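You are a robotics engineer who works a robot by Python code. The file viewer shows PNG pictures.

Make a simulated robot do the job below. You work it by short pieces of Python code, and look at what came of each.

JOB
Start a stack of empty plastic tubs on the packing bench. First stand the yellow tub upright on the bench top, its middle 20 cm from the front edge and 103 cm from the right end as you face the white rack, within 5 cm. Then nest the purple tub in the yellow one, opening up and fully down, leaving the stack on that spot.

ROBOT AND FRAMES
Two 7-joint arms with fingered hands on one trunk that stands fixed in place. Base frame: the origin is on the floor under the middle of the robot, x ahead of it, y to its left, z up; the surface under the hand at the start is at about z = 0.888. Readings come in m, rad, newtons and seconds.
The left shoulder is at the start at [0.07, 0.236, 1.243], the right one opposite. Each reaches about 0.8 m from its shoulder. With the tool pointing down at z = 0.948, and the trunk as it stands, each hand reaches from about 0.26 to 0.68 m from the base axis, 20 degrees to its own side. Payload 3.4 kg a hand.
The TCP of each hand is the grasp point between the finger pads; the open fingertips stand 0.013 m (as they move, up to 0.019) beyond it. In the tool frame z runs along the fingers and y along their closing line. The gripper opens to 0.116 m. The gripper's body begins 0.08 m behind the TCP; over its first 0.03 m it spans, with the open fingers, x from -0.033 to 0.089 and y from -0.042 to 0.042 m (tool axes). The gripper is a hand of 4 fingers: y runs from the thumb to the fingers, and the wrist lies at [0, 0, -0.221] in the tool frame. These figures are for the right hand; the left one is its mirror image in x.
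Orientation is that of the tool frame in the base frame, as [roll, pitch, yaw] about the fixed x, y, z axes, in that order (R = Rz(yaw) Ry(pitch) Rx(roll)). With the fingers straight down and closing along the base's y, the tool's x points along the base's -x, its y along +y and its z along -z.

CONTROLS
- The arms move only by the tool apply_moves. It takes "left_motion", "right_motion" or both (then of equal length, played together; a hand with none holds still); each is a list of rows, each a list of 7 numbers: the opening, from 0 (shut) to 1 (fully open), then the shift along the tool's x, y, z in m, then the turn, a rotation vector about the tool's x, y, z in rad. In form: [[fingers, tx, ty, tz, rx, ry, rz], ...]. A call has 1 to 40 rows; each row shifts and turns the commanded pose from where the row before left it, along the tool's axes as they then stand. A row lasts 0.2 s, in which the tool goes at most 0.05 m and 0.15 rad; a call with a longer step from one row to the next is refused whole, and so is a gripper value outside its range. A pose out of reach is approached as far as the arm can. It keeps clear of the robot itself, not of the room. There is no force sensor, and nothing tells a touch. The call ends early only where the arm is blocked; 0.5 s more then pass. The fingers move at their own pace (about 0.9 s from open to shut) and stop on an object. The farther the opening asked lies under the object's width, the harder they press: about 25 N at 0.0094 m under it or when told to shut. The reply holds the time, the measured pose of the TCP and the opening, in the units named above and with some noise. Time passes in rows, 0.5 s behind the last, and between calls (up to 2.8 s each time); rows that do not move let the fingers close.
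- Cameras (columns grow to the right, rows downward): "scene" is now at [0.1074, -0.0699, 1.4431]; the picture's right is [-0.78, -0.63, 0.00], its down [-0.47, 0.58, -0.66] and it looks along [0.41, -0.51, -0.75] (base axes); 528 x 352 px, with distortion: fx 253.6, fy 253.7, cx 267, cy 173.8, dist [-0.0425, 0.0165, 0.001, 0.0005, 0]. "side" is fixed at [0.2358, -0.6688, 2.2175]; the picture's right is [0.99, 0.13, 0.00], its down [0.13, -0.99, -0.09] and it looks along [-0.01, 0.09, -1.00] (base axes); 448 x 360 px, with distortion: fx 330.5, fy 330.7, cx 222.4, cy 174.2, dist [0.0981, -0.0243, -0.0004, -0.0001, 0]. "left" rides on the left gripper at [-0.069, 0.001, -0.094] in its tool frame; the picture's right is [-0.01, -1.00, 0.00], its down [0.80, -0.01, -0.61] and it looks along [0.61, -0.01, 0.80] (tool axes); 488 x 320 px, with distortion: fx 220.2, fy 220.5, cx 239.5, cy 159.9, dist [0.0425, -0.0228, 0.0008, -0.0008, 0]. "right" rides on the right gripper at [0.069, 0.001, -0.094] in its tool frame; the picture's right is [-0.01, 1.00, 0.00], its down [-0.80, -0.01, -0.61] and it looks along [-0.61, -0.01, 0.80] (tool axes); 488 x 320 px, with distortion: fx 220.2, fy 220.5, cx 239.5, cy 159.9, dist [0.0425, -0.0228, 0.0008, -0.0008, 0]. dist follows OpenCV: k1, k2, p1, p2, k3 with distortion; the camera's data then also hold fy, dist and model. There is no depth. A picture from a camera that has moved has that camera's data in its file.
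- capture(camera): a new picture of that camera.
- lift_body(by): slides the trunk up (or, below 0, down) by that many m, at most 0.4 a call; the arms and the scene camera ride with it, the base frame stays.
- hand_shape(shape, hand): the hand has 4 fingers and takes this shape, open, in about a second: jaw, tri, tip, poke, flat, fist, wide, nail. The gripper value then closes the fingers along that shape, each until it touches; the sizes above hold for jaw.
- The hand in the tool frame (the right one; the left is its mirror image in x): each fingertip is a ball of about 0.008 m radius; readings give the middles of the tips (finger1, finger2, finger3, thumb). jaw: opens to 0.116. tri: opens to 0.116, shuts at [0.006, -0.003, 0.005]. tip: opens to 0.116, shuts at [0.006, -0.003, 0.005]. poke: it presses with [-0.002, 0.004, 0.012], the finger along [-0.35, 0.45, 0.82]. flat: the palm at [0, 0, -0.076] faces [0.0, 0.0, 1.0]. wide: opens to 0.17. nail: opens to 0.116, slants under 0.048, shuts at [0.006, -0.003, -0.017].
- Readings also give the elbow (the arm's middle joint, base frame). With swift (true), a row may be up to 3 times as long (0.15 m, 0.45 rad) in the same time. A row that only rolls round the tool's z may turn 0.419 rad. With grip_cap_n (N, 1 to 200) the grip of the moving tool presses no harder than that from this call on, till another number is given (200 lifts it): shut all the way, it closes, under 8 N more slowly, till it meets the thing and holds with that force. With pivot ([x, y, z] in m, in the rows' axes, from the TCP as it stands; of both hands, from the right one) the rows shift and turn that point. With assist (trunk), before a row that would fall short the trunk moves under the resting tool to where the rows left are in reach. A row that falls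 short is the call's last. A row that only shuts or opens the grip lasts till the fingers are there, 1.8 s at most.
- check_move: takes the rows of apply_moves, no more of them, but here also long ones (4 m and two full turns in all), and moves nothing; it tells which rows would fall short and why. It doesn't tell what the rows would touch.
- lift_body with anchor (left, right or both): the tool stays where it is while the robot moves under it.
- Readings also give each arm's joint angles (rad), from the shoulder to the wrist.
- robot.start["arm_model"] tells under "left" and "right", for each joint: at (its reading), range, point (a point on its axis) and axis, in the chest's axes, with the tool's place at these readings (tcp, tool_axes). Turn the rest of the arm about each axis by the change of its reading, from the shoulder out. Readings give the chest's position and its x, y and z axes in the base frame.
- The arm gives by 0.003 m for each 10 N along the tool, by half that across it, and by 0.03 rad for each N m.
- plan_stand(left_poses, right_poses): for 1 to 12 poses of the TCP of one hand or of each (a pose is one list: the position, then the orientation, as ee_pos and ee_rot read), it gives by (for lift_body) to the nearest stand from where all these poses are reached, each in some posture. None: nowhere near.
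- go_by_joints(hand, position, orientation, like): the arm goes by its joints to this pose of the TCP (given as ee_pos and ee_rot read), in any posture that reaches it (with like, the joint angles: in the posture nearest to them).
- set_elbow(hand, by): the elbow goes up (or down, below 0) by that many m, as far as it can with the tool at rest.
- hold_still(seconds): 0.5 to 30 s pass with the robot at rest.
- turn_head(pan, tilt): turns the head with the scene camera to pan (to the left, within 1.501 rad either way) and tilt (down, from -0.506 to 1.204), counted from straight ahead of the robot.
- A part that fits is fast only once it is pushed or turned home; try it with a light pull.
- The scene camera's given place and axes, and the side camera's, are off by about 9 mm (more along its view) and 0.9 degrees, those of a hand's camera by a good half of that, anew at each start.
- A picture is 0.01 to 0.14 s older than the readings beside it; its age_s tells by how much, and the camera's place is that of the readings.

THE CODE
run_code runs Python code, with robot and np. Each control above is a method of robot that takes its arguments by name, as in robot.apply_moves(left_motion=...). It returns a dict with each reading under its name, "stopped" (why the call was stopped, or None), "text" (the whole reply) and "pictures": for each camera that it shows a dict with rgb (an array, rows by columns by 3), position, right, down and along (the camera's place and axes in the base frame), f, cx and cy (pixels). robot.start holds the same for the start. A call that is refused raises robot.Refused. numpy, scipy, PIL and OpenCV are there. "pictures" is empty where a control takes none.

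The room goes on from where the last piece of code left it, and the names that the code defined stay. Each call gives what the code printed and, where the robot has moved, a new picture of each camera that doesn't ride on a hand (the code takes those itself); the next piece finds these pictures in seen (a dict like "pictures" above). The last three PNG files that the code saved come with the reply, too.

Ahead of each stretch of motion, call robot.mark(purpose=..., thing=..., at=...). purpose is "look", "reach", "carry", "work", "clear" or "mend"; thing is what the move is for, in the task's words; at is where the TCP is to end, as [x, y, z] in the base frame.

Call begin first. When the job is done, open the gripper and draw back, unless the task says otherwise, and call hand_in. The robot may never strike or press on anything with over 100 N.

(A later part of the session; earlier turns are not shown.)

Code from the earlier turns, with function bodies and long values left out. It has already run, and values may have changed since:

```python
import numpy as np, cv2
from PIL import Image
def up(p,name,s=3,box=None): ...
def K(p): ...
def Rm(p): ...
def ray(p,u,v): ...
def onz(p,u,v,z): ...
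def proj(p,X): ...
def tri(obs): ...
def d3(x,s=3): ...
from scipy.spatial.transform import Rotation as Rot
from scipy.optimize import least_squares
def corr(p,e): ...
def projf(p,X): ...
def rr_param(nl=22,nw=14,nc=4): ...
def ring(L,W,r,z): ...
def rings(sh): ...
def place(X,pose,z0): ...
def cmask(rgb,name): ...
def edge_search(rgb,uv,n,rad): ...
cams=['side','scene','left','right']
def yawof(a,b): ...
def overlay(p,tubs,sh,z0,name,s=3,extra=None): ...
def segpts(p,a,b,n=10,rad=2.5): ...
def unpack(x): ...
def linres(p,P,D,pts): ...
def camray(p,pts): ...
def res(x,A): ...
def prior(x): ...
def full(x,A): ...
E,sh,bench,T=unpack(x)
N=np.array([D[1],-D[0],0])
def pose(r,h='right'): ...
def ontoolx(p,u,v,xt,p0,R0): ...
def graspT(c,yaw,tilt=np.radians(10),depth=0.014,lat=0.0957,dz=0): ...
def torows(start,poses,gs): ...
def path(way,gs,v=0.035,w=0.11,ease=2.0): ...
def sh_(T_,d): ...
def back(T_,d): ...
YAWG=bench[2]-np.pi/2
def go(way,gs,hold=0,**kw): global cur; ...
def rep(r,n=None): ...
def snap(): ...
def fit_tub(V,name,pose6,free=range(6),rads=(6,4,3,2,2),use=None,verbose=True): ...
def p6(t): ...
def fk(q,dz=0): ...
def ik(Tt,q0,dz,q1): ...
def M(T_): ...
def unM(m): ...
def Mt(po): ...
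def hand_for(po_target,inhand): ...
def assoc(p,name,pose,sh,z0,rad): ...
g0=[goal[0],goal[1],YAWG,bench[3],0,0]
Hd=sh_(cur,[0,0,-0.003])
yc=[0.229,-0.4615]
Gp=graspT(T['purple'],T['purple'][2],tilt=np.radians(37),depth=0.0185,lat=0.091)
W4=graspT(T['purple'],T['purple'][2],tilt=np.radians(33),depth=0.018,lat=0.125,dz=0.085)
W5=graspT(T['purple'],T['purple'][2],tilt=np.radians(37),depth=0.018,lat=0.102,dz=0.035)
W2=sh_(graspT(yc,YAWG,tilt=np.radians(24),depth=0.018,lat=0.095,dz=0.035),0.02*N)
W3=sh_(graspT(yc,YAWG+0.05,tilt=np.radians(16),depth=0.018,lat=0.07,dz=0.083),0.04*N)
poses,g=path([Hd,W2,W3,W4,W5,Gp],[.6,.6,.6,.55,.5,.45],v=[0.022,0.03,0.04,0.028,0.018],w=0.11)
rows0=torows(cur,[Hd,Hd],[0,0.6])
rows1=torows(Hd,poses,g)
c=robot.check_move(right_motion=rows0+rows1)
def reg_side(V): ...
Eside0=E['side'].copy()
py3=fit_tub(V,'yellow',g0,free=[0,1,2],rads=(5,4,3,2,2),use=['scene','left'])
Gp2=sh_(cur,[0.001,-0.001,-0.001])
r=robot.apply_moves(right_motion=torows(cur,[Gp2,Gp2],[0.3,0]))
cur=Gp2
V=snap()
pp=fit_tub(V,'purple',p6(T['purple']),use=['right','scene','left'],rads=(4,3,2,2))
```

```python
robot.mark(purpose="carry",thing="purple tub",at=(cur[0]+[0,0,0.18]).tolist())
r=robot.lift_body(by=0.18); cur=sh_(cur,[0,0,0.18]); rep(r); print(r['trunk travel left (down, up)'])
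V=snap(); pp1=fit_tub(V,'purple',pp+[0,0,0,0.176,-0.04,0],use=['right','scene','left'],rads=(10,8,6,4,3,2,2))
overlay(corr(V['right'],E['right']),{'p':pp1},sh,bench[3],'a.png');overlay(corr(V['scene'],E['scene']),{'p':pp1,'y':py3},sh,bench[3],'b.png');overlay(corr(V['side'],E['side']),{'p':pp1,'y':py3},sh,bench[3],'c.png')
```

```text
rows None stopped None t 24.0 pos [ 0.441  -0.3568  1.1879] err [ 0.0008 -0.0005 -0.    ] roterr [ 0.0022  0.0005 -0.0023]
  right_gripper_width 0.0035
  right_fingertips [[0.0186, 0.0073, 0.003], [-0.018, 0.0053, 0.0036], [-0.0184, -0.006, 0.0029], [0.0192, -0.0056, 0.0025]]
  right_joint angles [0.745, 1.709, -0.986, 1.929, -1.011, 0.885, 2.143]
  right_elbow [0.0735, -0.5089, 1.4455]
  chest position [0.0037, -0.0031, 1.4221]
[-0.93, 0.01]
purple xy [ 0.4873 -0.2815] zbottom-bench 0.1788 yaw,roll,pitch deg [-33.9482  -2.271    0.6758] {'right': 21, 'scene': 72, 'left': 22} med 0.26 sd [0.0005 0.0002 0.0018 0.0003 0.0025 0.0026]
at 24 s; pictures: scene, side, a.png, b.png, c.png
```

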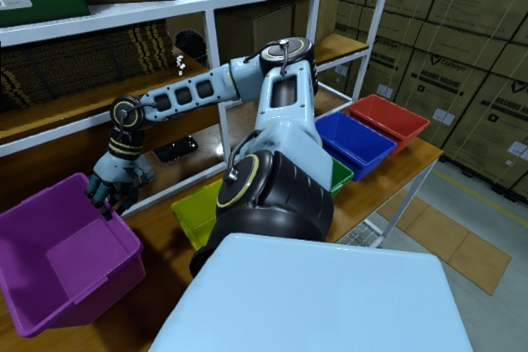

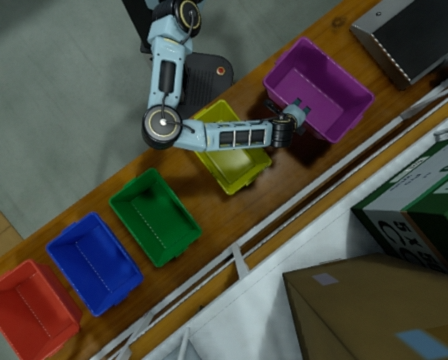

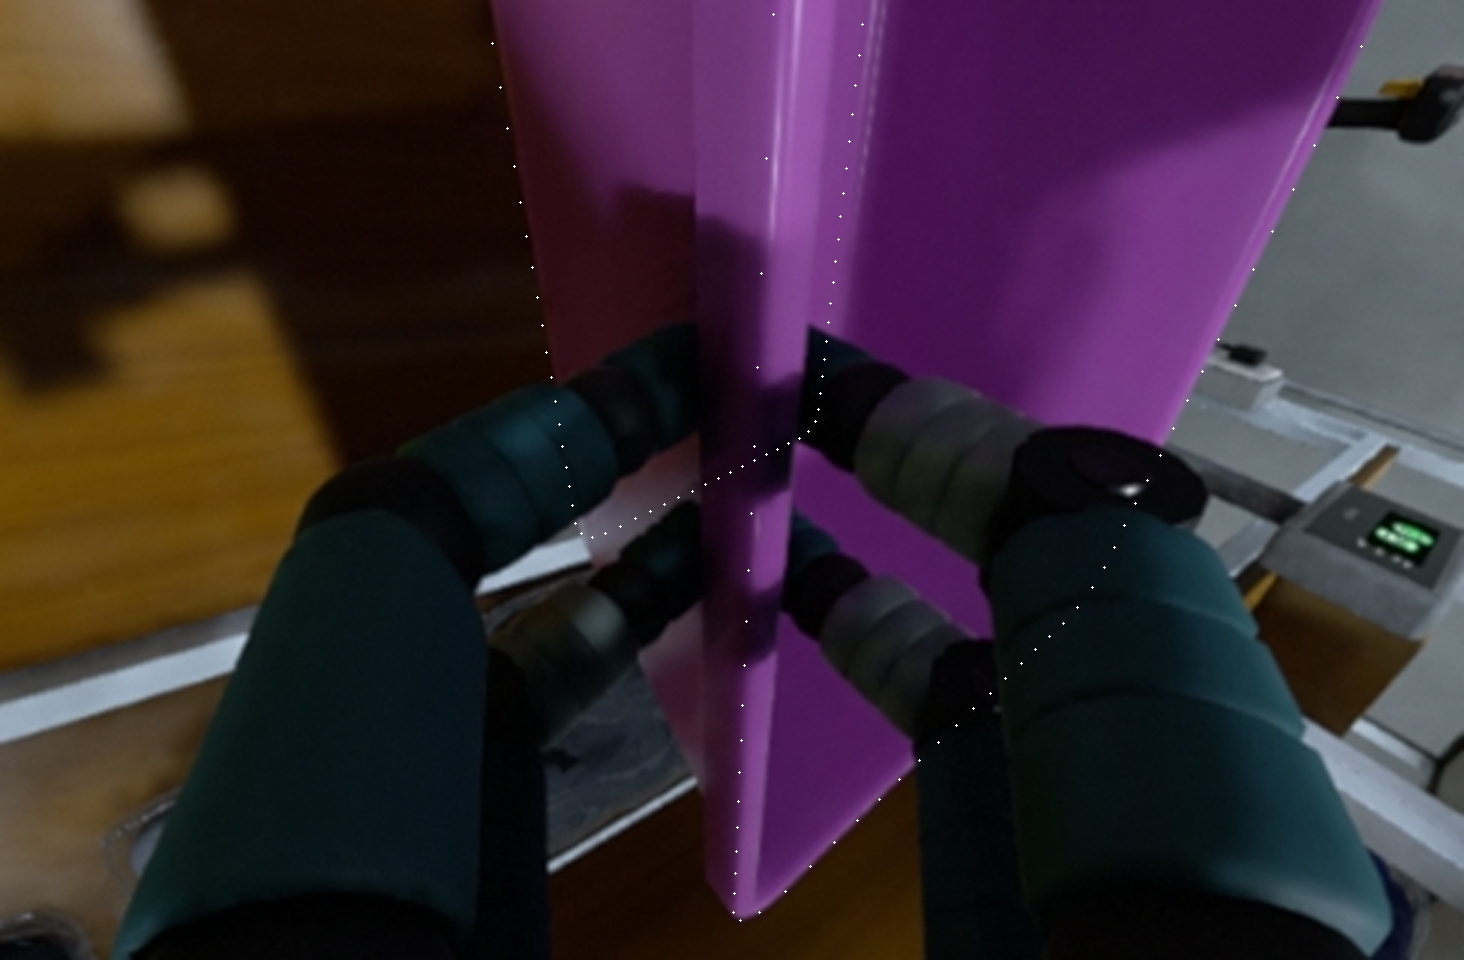

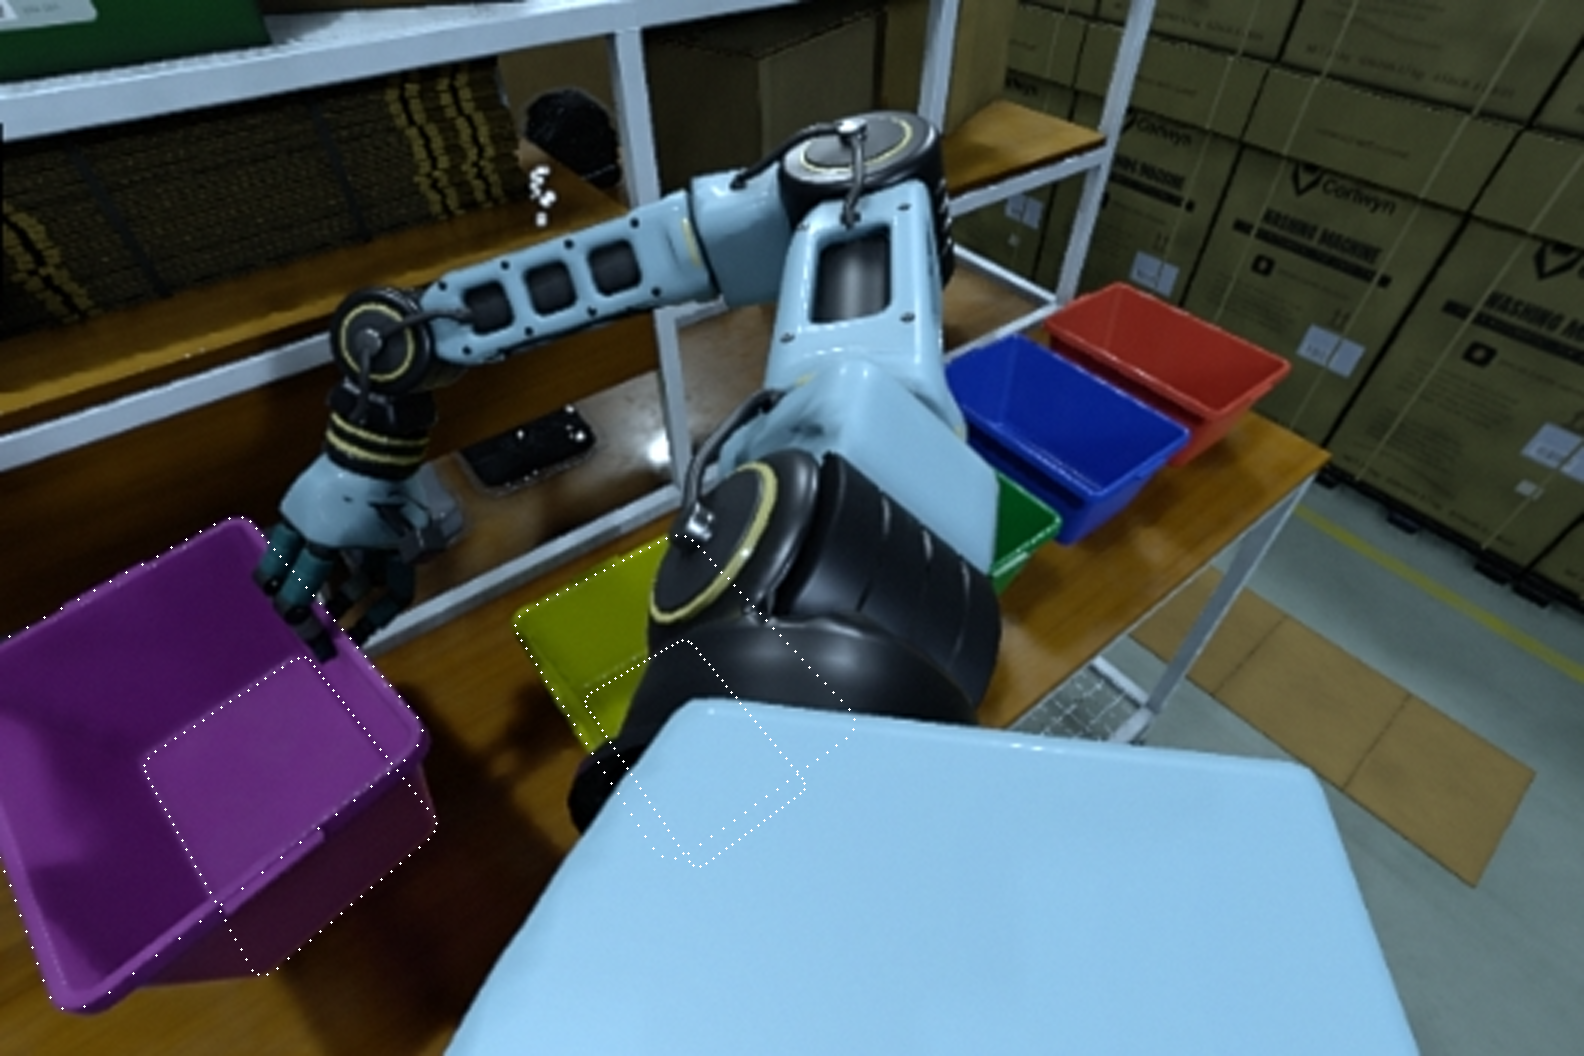

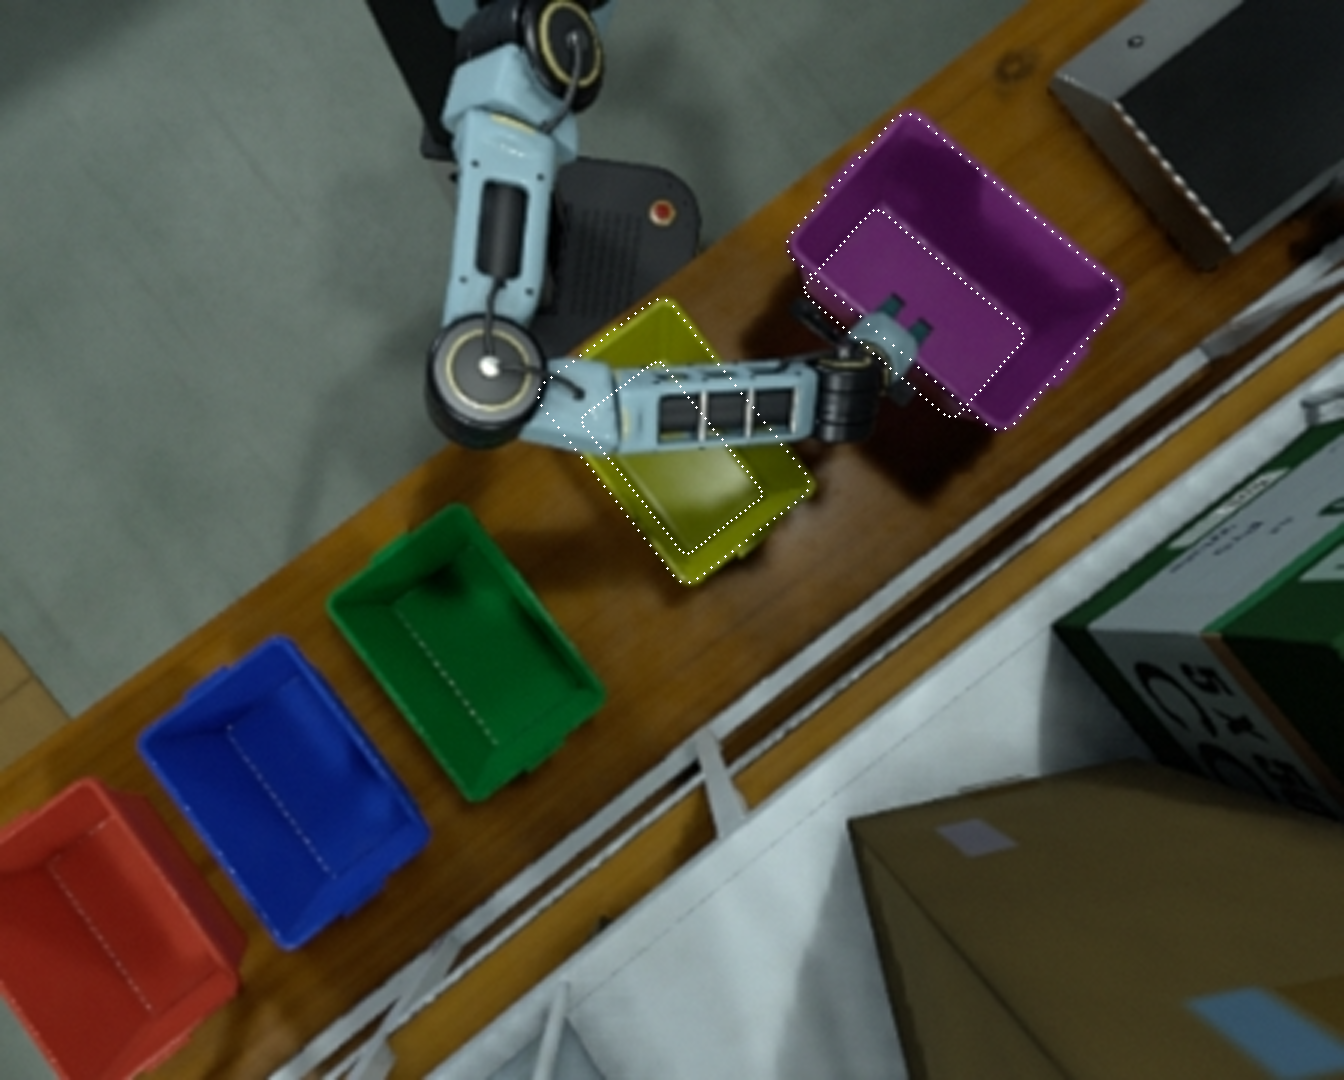

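```python
IH=np.linalg.inv(M(cur))@Mt(pp1)
Y=np.array([0.2285,-0.462,np.radians(-44.9)])
def nestpose(h): return hand_for(np.array([*Y,bench[3]+h,0,0]),IH)
Ha,Hb=nestpose(0.166),nestpose(0.085)
poses,g=path([cur,Ha,Hb],[0,0,0],v=[0.03,0.018]); rows=torows(cur,poses,g)
for q in poses:
    m=M(q)@IH; print(m[:3,3]-[Y[0],Y[1],bench[3]],end='; ')
c=robot.check_move(right_motion=rows); print(len(rows),c['text'])
if 'every row is in reach' in c['text']:
    robot.mark(purpose="carry",thing="purple tub",at=Hb[0].tolist())
    r=robot.apply_moves(right_motion=rows); cur=poses[-1]; rep(r,len(rows))
    V=snap(); pp2=fit_tub(V,'purple',[*Y,bench[3]+0.085,0,0],use=['right','scene','left','side'],rads=(4,3,2,2))
    overlay(corr(V['right'],E['right']),{'p':pp2,'y':Y},sh,bench[3],'a.png');overlay(corr(V['left'],E['left']),{'p':pp2,'y':Y},sh,bench[3],'b.png');up(V['side'],'c.png',7,(150,60,310,220))
```

```text
[0.2491 0.1738 0.1789]; [0.2207 0.1541 0.1792]; [0.1846 0.129  0.1793]; [0.1508 0.1055 0.1791]; [0.1196 0.0837 0.1787]; [0.0913 0.0639 0.178 ]; [0.0662 0.0463 0.177 ]; [0.0446 0.0313 0.1757]; [0.0269 0.0189 0.174 ]; [0.0134 0.0094 0.172 ]; [0.0044 0.0031 0.1697]; [0.0003 0.0002 0.1669]; [-0.     -0.      0.1617]; [-0.     -0.      0.1486]; [-0.     -0.      0.1296]; [-0.     -0.      0.1076]; [-0.     -0.      0.0905]; [-0.    -0.     0.085]; 18 every row is in reach
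right fingertips at the last pose, as now bent (base frame): [[0.155, -0.51, 1.092], [0.182, -0.537, 1.092], [0.175, -0.544, 1.085], [0.148, -0.517, 1.084]]
rows 18 stopped None t 28.2 pos [ 0.1646 -0.5284  1.0922] err [0.0009 0.0004 0.0017] roterr [-0.0013 -0.0016 -0.001 ]
  right_gripper_width 0.0036
  right_fingertips [[0.0186, 0.0073, 0.003], [-0.018, 0.0053, 0.0036], [-0.0184, -0.006, 0.0029], [0.0191, -0.005, 0.0017]]
  right_joint angles [1.21, 2.3, -2.047, 1.721, -0.506, 0.963, 1.042]
  right_elbow [-0.085, -0.4567, 1.468]
  chest position [0.0016, -0.0026, 1.4239]
purple xy [ 0.2197 -0.46  ] zbottom-bench 0.0925 yaw,roll,pitch deg [-45.1229  -3.2855   4.8331] {'right': 7, 'scene': 21, 'left': 27, 'side': 56} med 0.67 sd [0.0008 0.0005 0.004  0.0006 0.0047 0.0053]
at 28 s; pictures: scene, side, a.png, b.png, c.png
```

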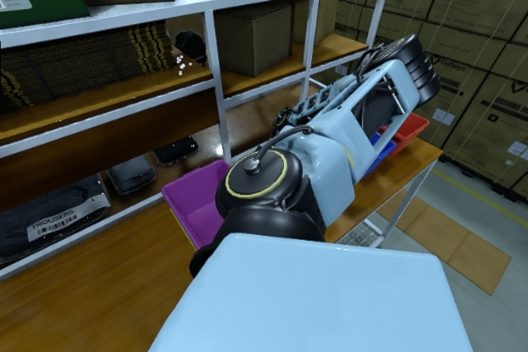

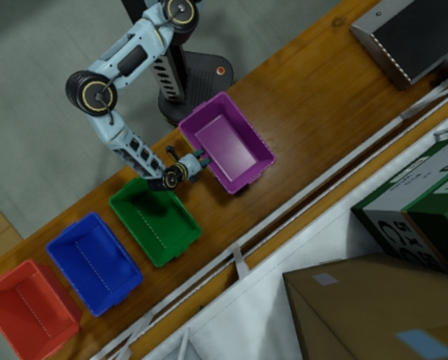

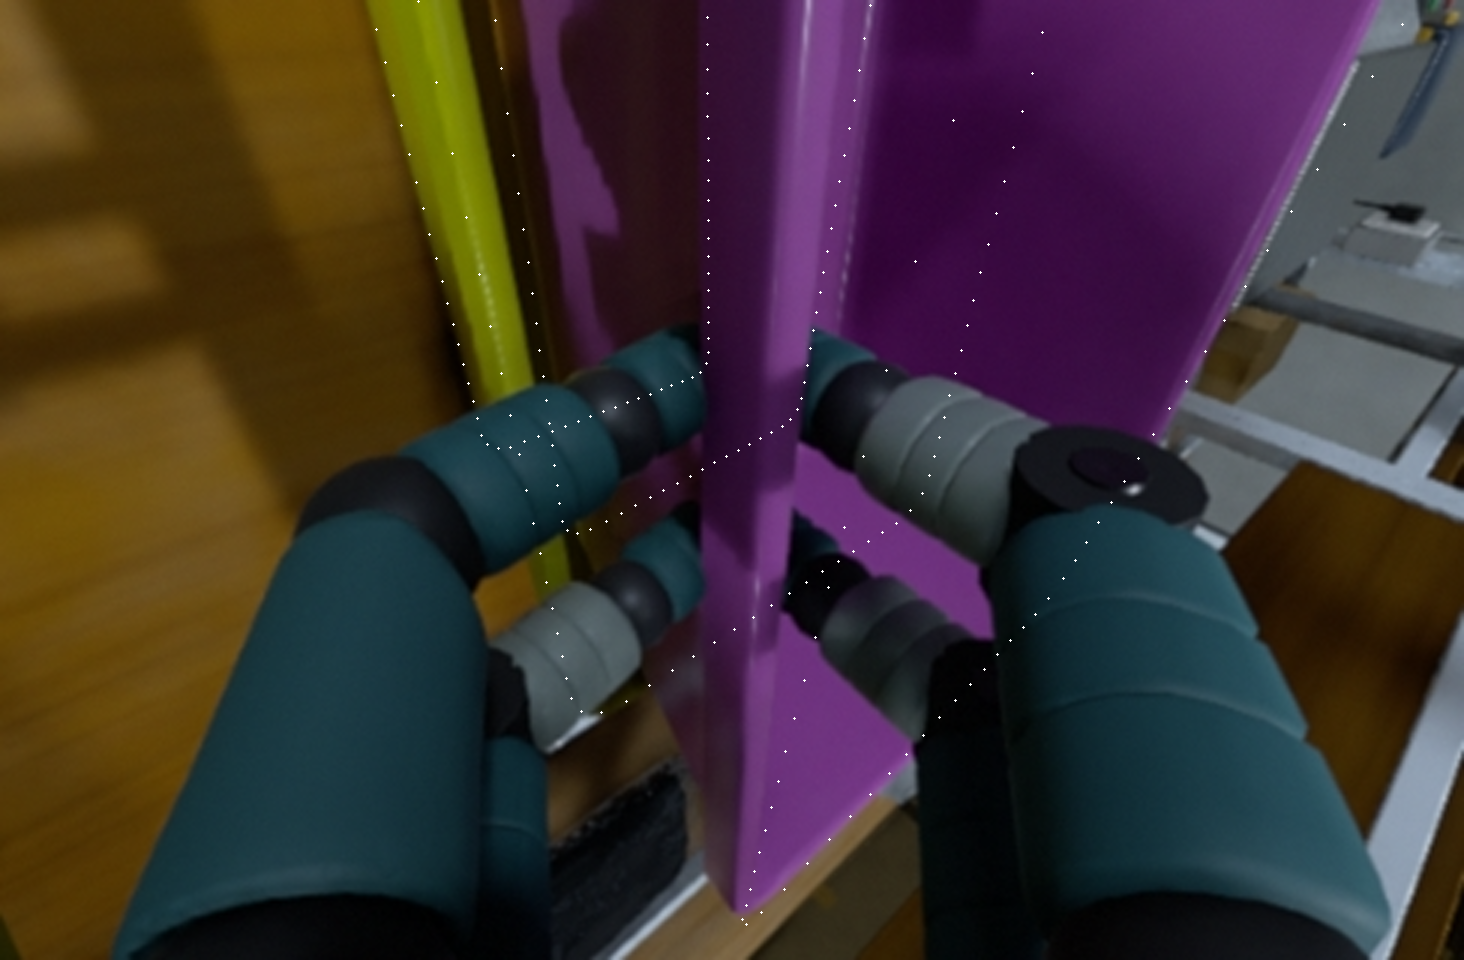

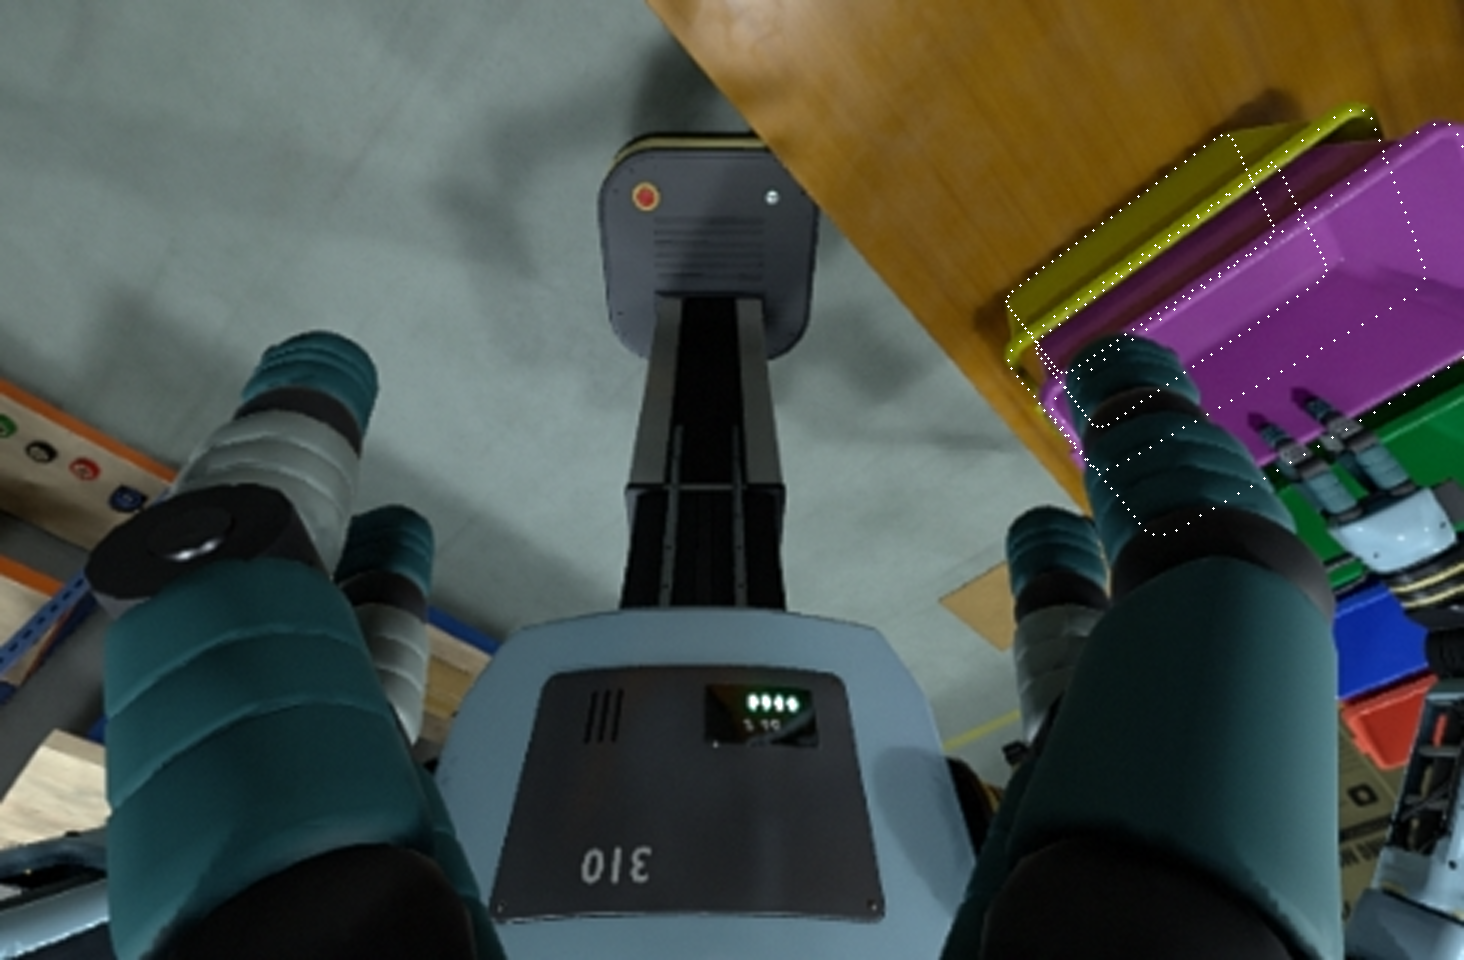

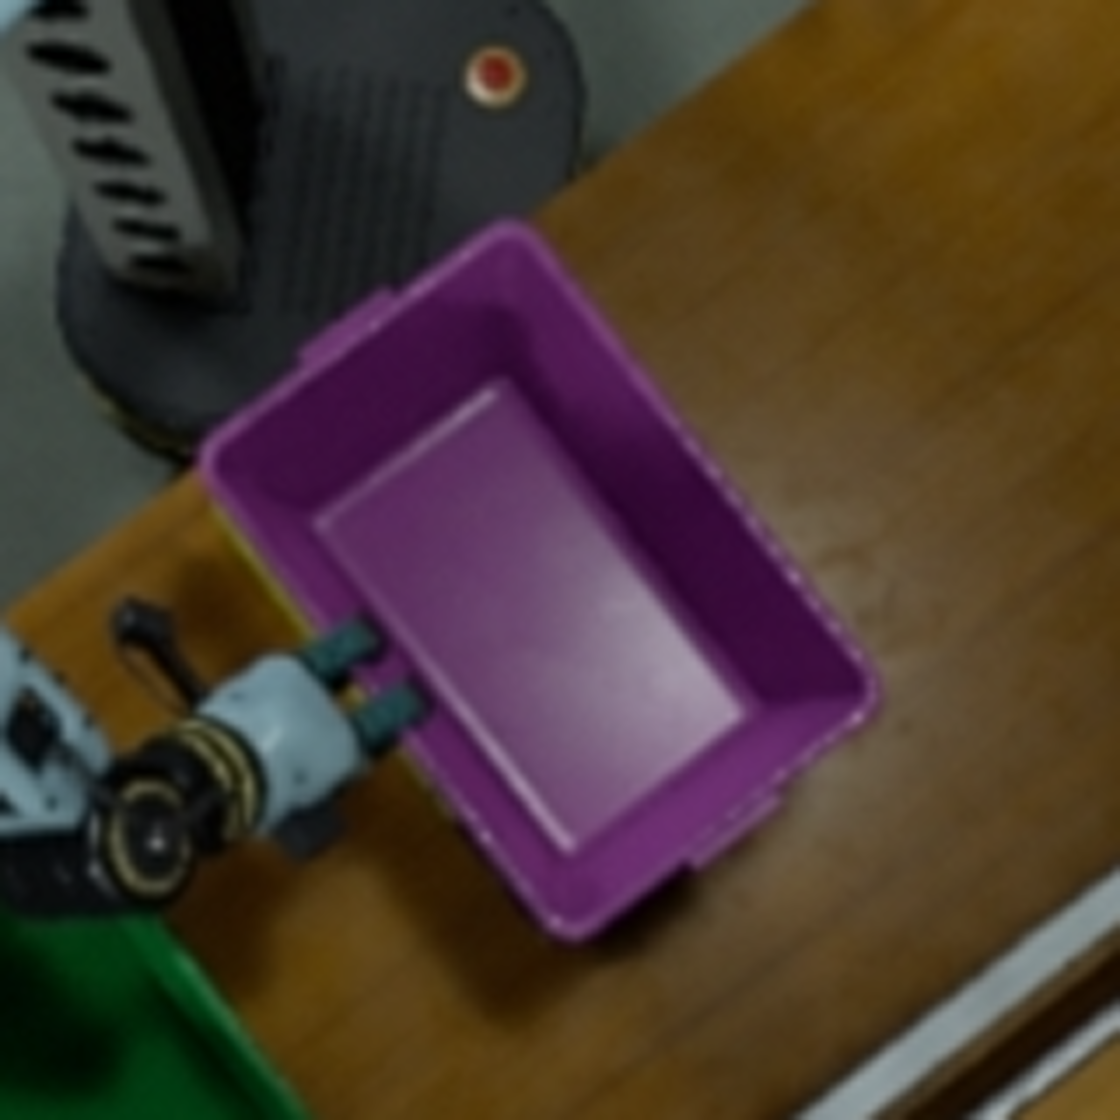

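```python
def m2p(m):
    e=Rot.from_matrix(m[:3,:3]).as_euler('xyz'); return np.array([m[0,3],m[1,3],e[2],m[2,3],e[0],e[1]])
pe=m2p(M(pose(r))@IH); print(pe)
for use in(['right'],['side'],['left'],['right','side'],['right','left','scene']):
    fit_tub(V,'purple',pe,use=use,rads=(2,2))
fit_tub(V,'yellow',p6(Y),free=[0,1,2],use=['left','right'],rads=(3,2))
def ov(c,tubs,name,s=3,box=None):
    overlay(corr(V[c],E[c]),tubs,sh,bench[3],name,s=s)
    if box: Image.open(name).crop(tuple(s*b for b in box)).save(name)
ov('right',{'p':pe},'a.png'); ov('left',{'p':pe,'y':Y},'b.png',7,(320,20,488,190)); ov('side',{'p':pe},'c.png',7,(150,60,310,220))
```

```text
[ 0.2297 -0.4616 -0.7839  0.9738  0.0013 -0.0018]
Traceback (most recent call last):
  File "code25", line 6, in <module>
    fit_tub(V,'purple',pe,use=use,rads=(2,2))
    ~~~~~~~^^^^^^^^^^^^^^^^^^^^^^^^^^^^^^^^^^
  File "code11", line 18, in fit_tub
    s=least_squares(f,po[free],x_scale=0.01); po[free]=s.x
  File "code11", line 17, in f
    o=np.concatenate(o); return np.r_[np.sign(o)*np.sqrt(np.log1p(o*o)),(y-np.array(pose6)[free])/np.array([.03,.03,.2,.03,.2,.2])[free]]
ValueError: need at least one array to concatenate
at 28 s; pictures: none, as the robot has not moved
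```

```python
def ov(c,tubs,name,s=3,box=None):
    overlay(corr(V[c],E[c]),tubs,sh,bench[3],name,s=s)
    if box: Image.open(name).crop(tuple(s*b for b in box)).save(name)
for c in cams: print(c,len(assoc(corr(V[c],E[c]),'purple',pe,sh,0,3)))
print(V['right']['rgb'][100,380],cv2.cvtColor(V['right']['rgb'],cv2.COLOR_RGB2HSV)[100,380],sh)
ov('right',{'p':pe},'a.png'); ov('left',{'p':pe,'y':Y},'b.png',7,(320,20,488,190)); ov('side',{'p':pe},'c.png',7,(150,60,310,220))
```

```text
side 74
scene 25
left 12
right 2
[54 10 60] [146 213  60] [0.303  0.2027 0.0205 0.1394 0.0148 0.236  0.1372]
at 28 s; pictures: a.png, b.png, c.png
```

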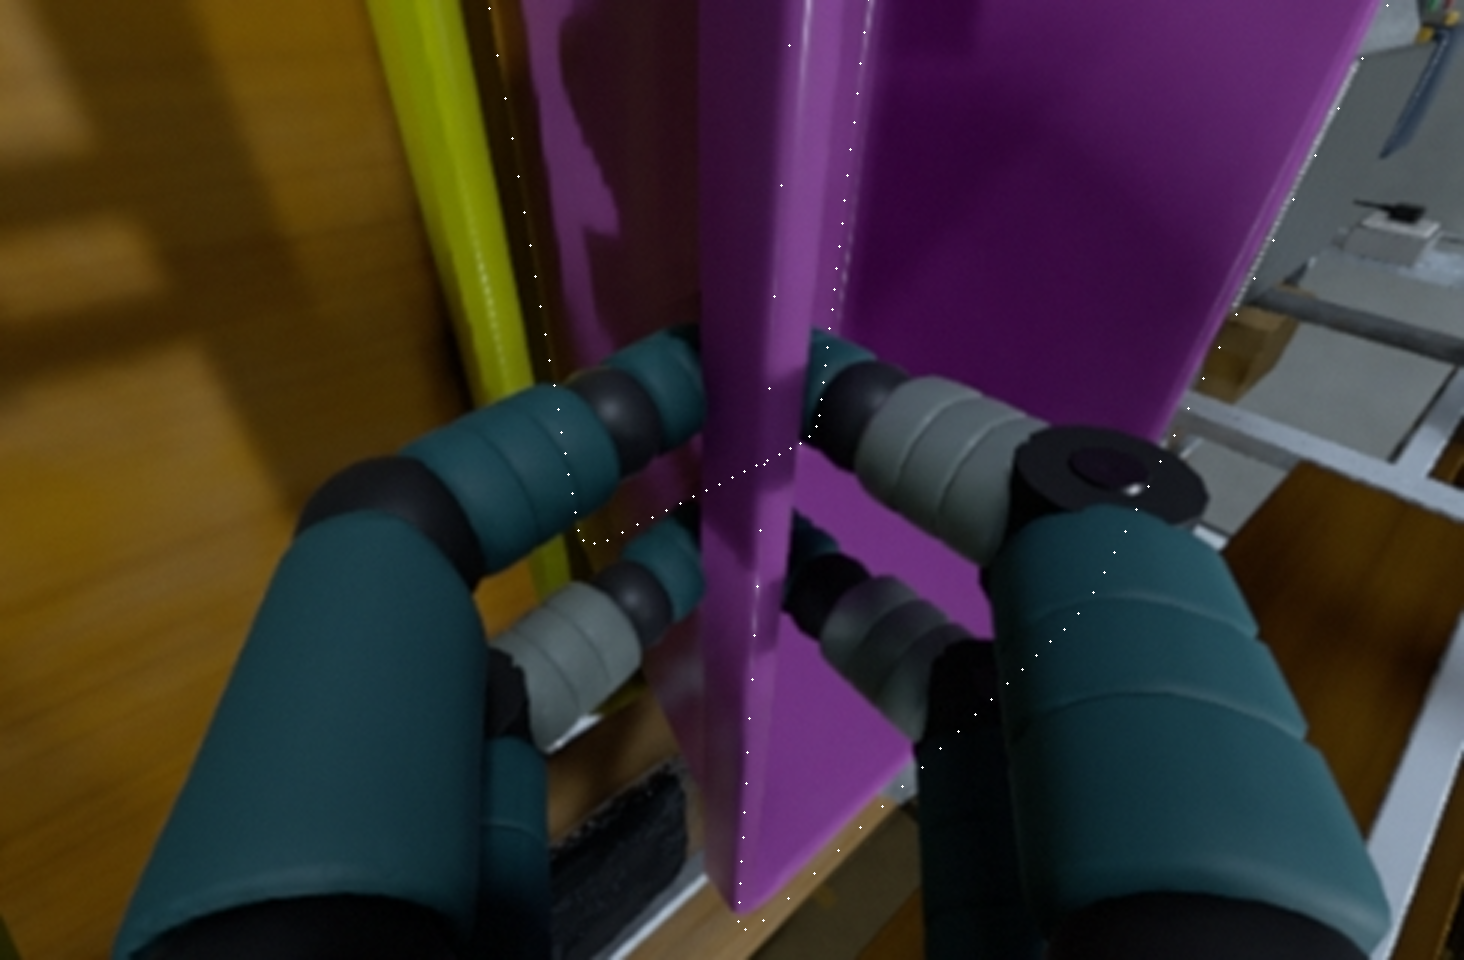

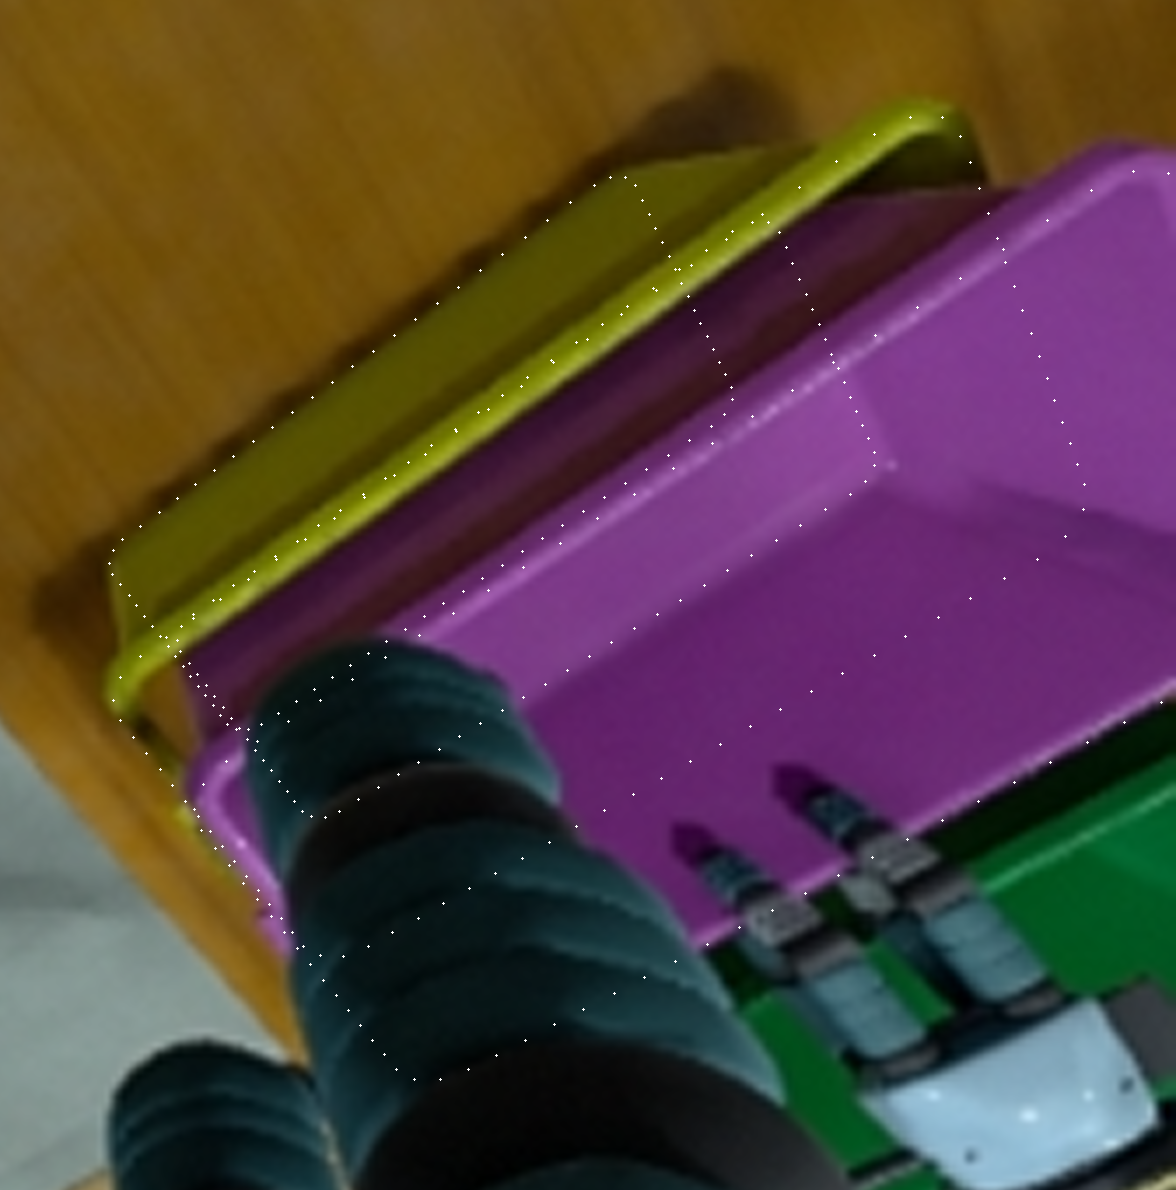

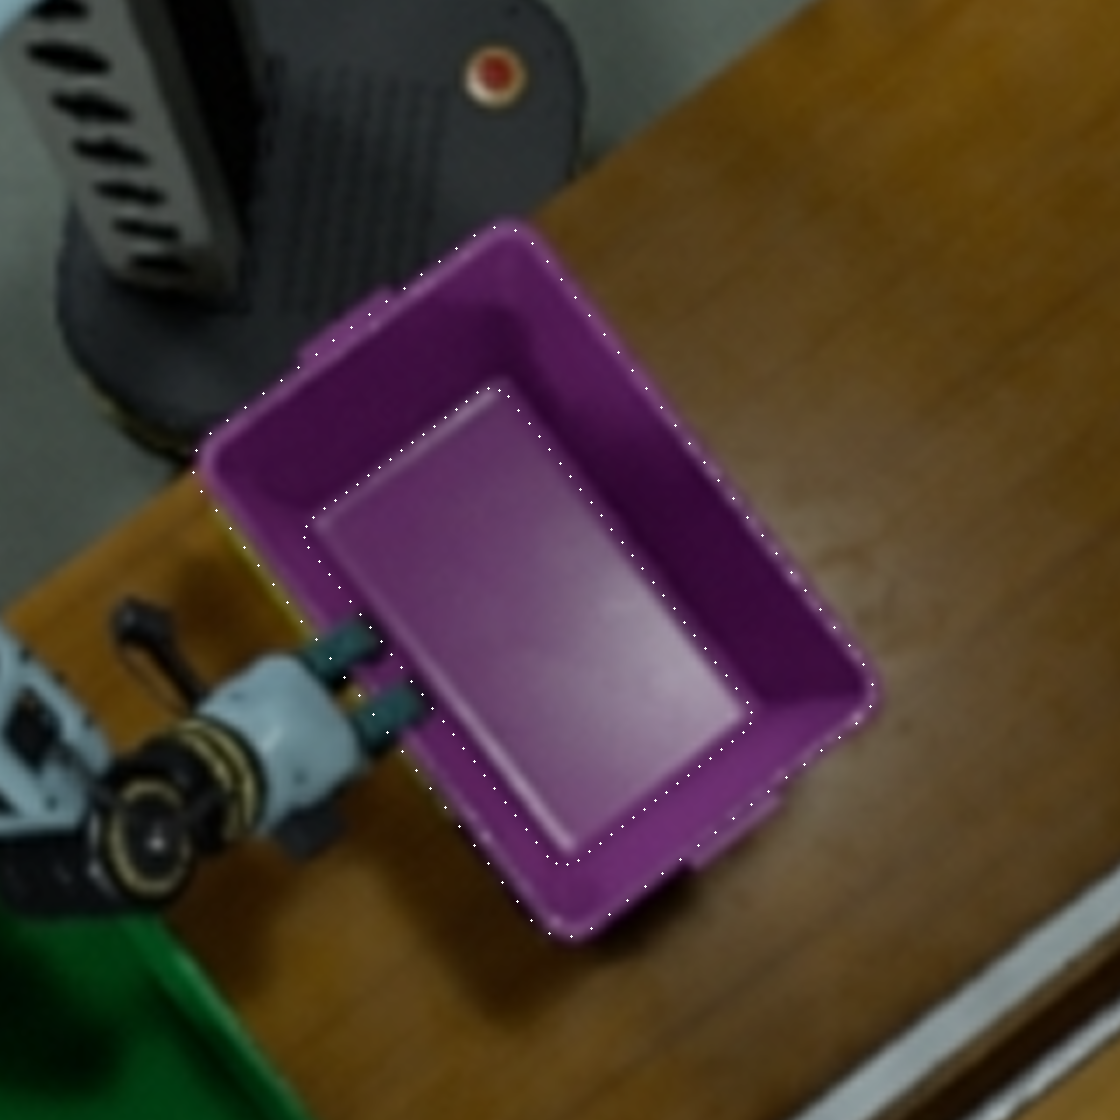

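```python
po=m2p(M(cur)@IH); po[5]+=np.radians(0.7); po[:2]+=[0.001,0.0005]; po[3]+=0.001
IH=np.linalg.inv(M(cur))@Mt(po)
Hc=nestpose(0.037); print(Hc[0])
robot.mark(purpose="carry",thing="purple tub",at=Hc[0].tolist())
r=go([Hc],[0,0],v=0.012)
V=snap(); pe=m2p(M(pose(r))@IH); print(pe)
up(V['right'],'a.png'); ov('left',{'y':Y},'b.png',7,(320,20,488,190)); ov('side',{'p':pe},'c.png',7,(150,60,310,220))
```

```text
[ 0.1617 -0.5283  1.0416]
rows 7 stopped None t 30.0 pos [ 0.1609 -0.5286  1.0418] err [-0.0008 -0.0003  0.0002] roterr [ 0.0006 -0.0016 -0.0022]
  right_gripper_width 0.0019
  right_fingertips [[0.0192, 0.0079, 0.0039], [-0.018, 0.0053, 0.0036], [-0.0184, -0.006, 0.0029], [0.0198, -0.0048, 0.0028]]
  right_joint angles [1.323, 2.215, -2.225, 1.625, -0.475, 0.902, 0.946]
  right_elbow [-0.072, -0.468, 1.4414]
  chest position [0.0021, -0.0032, 1.4217]
[ 0.2278 -0.4625 -0.7829  0.9242 -0.0006 -0.0026]
at 30 s; pictures: scene, side, a.png, b.png, c.png
```

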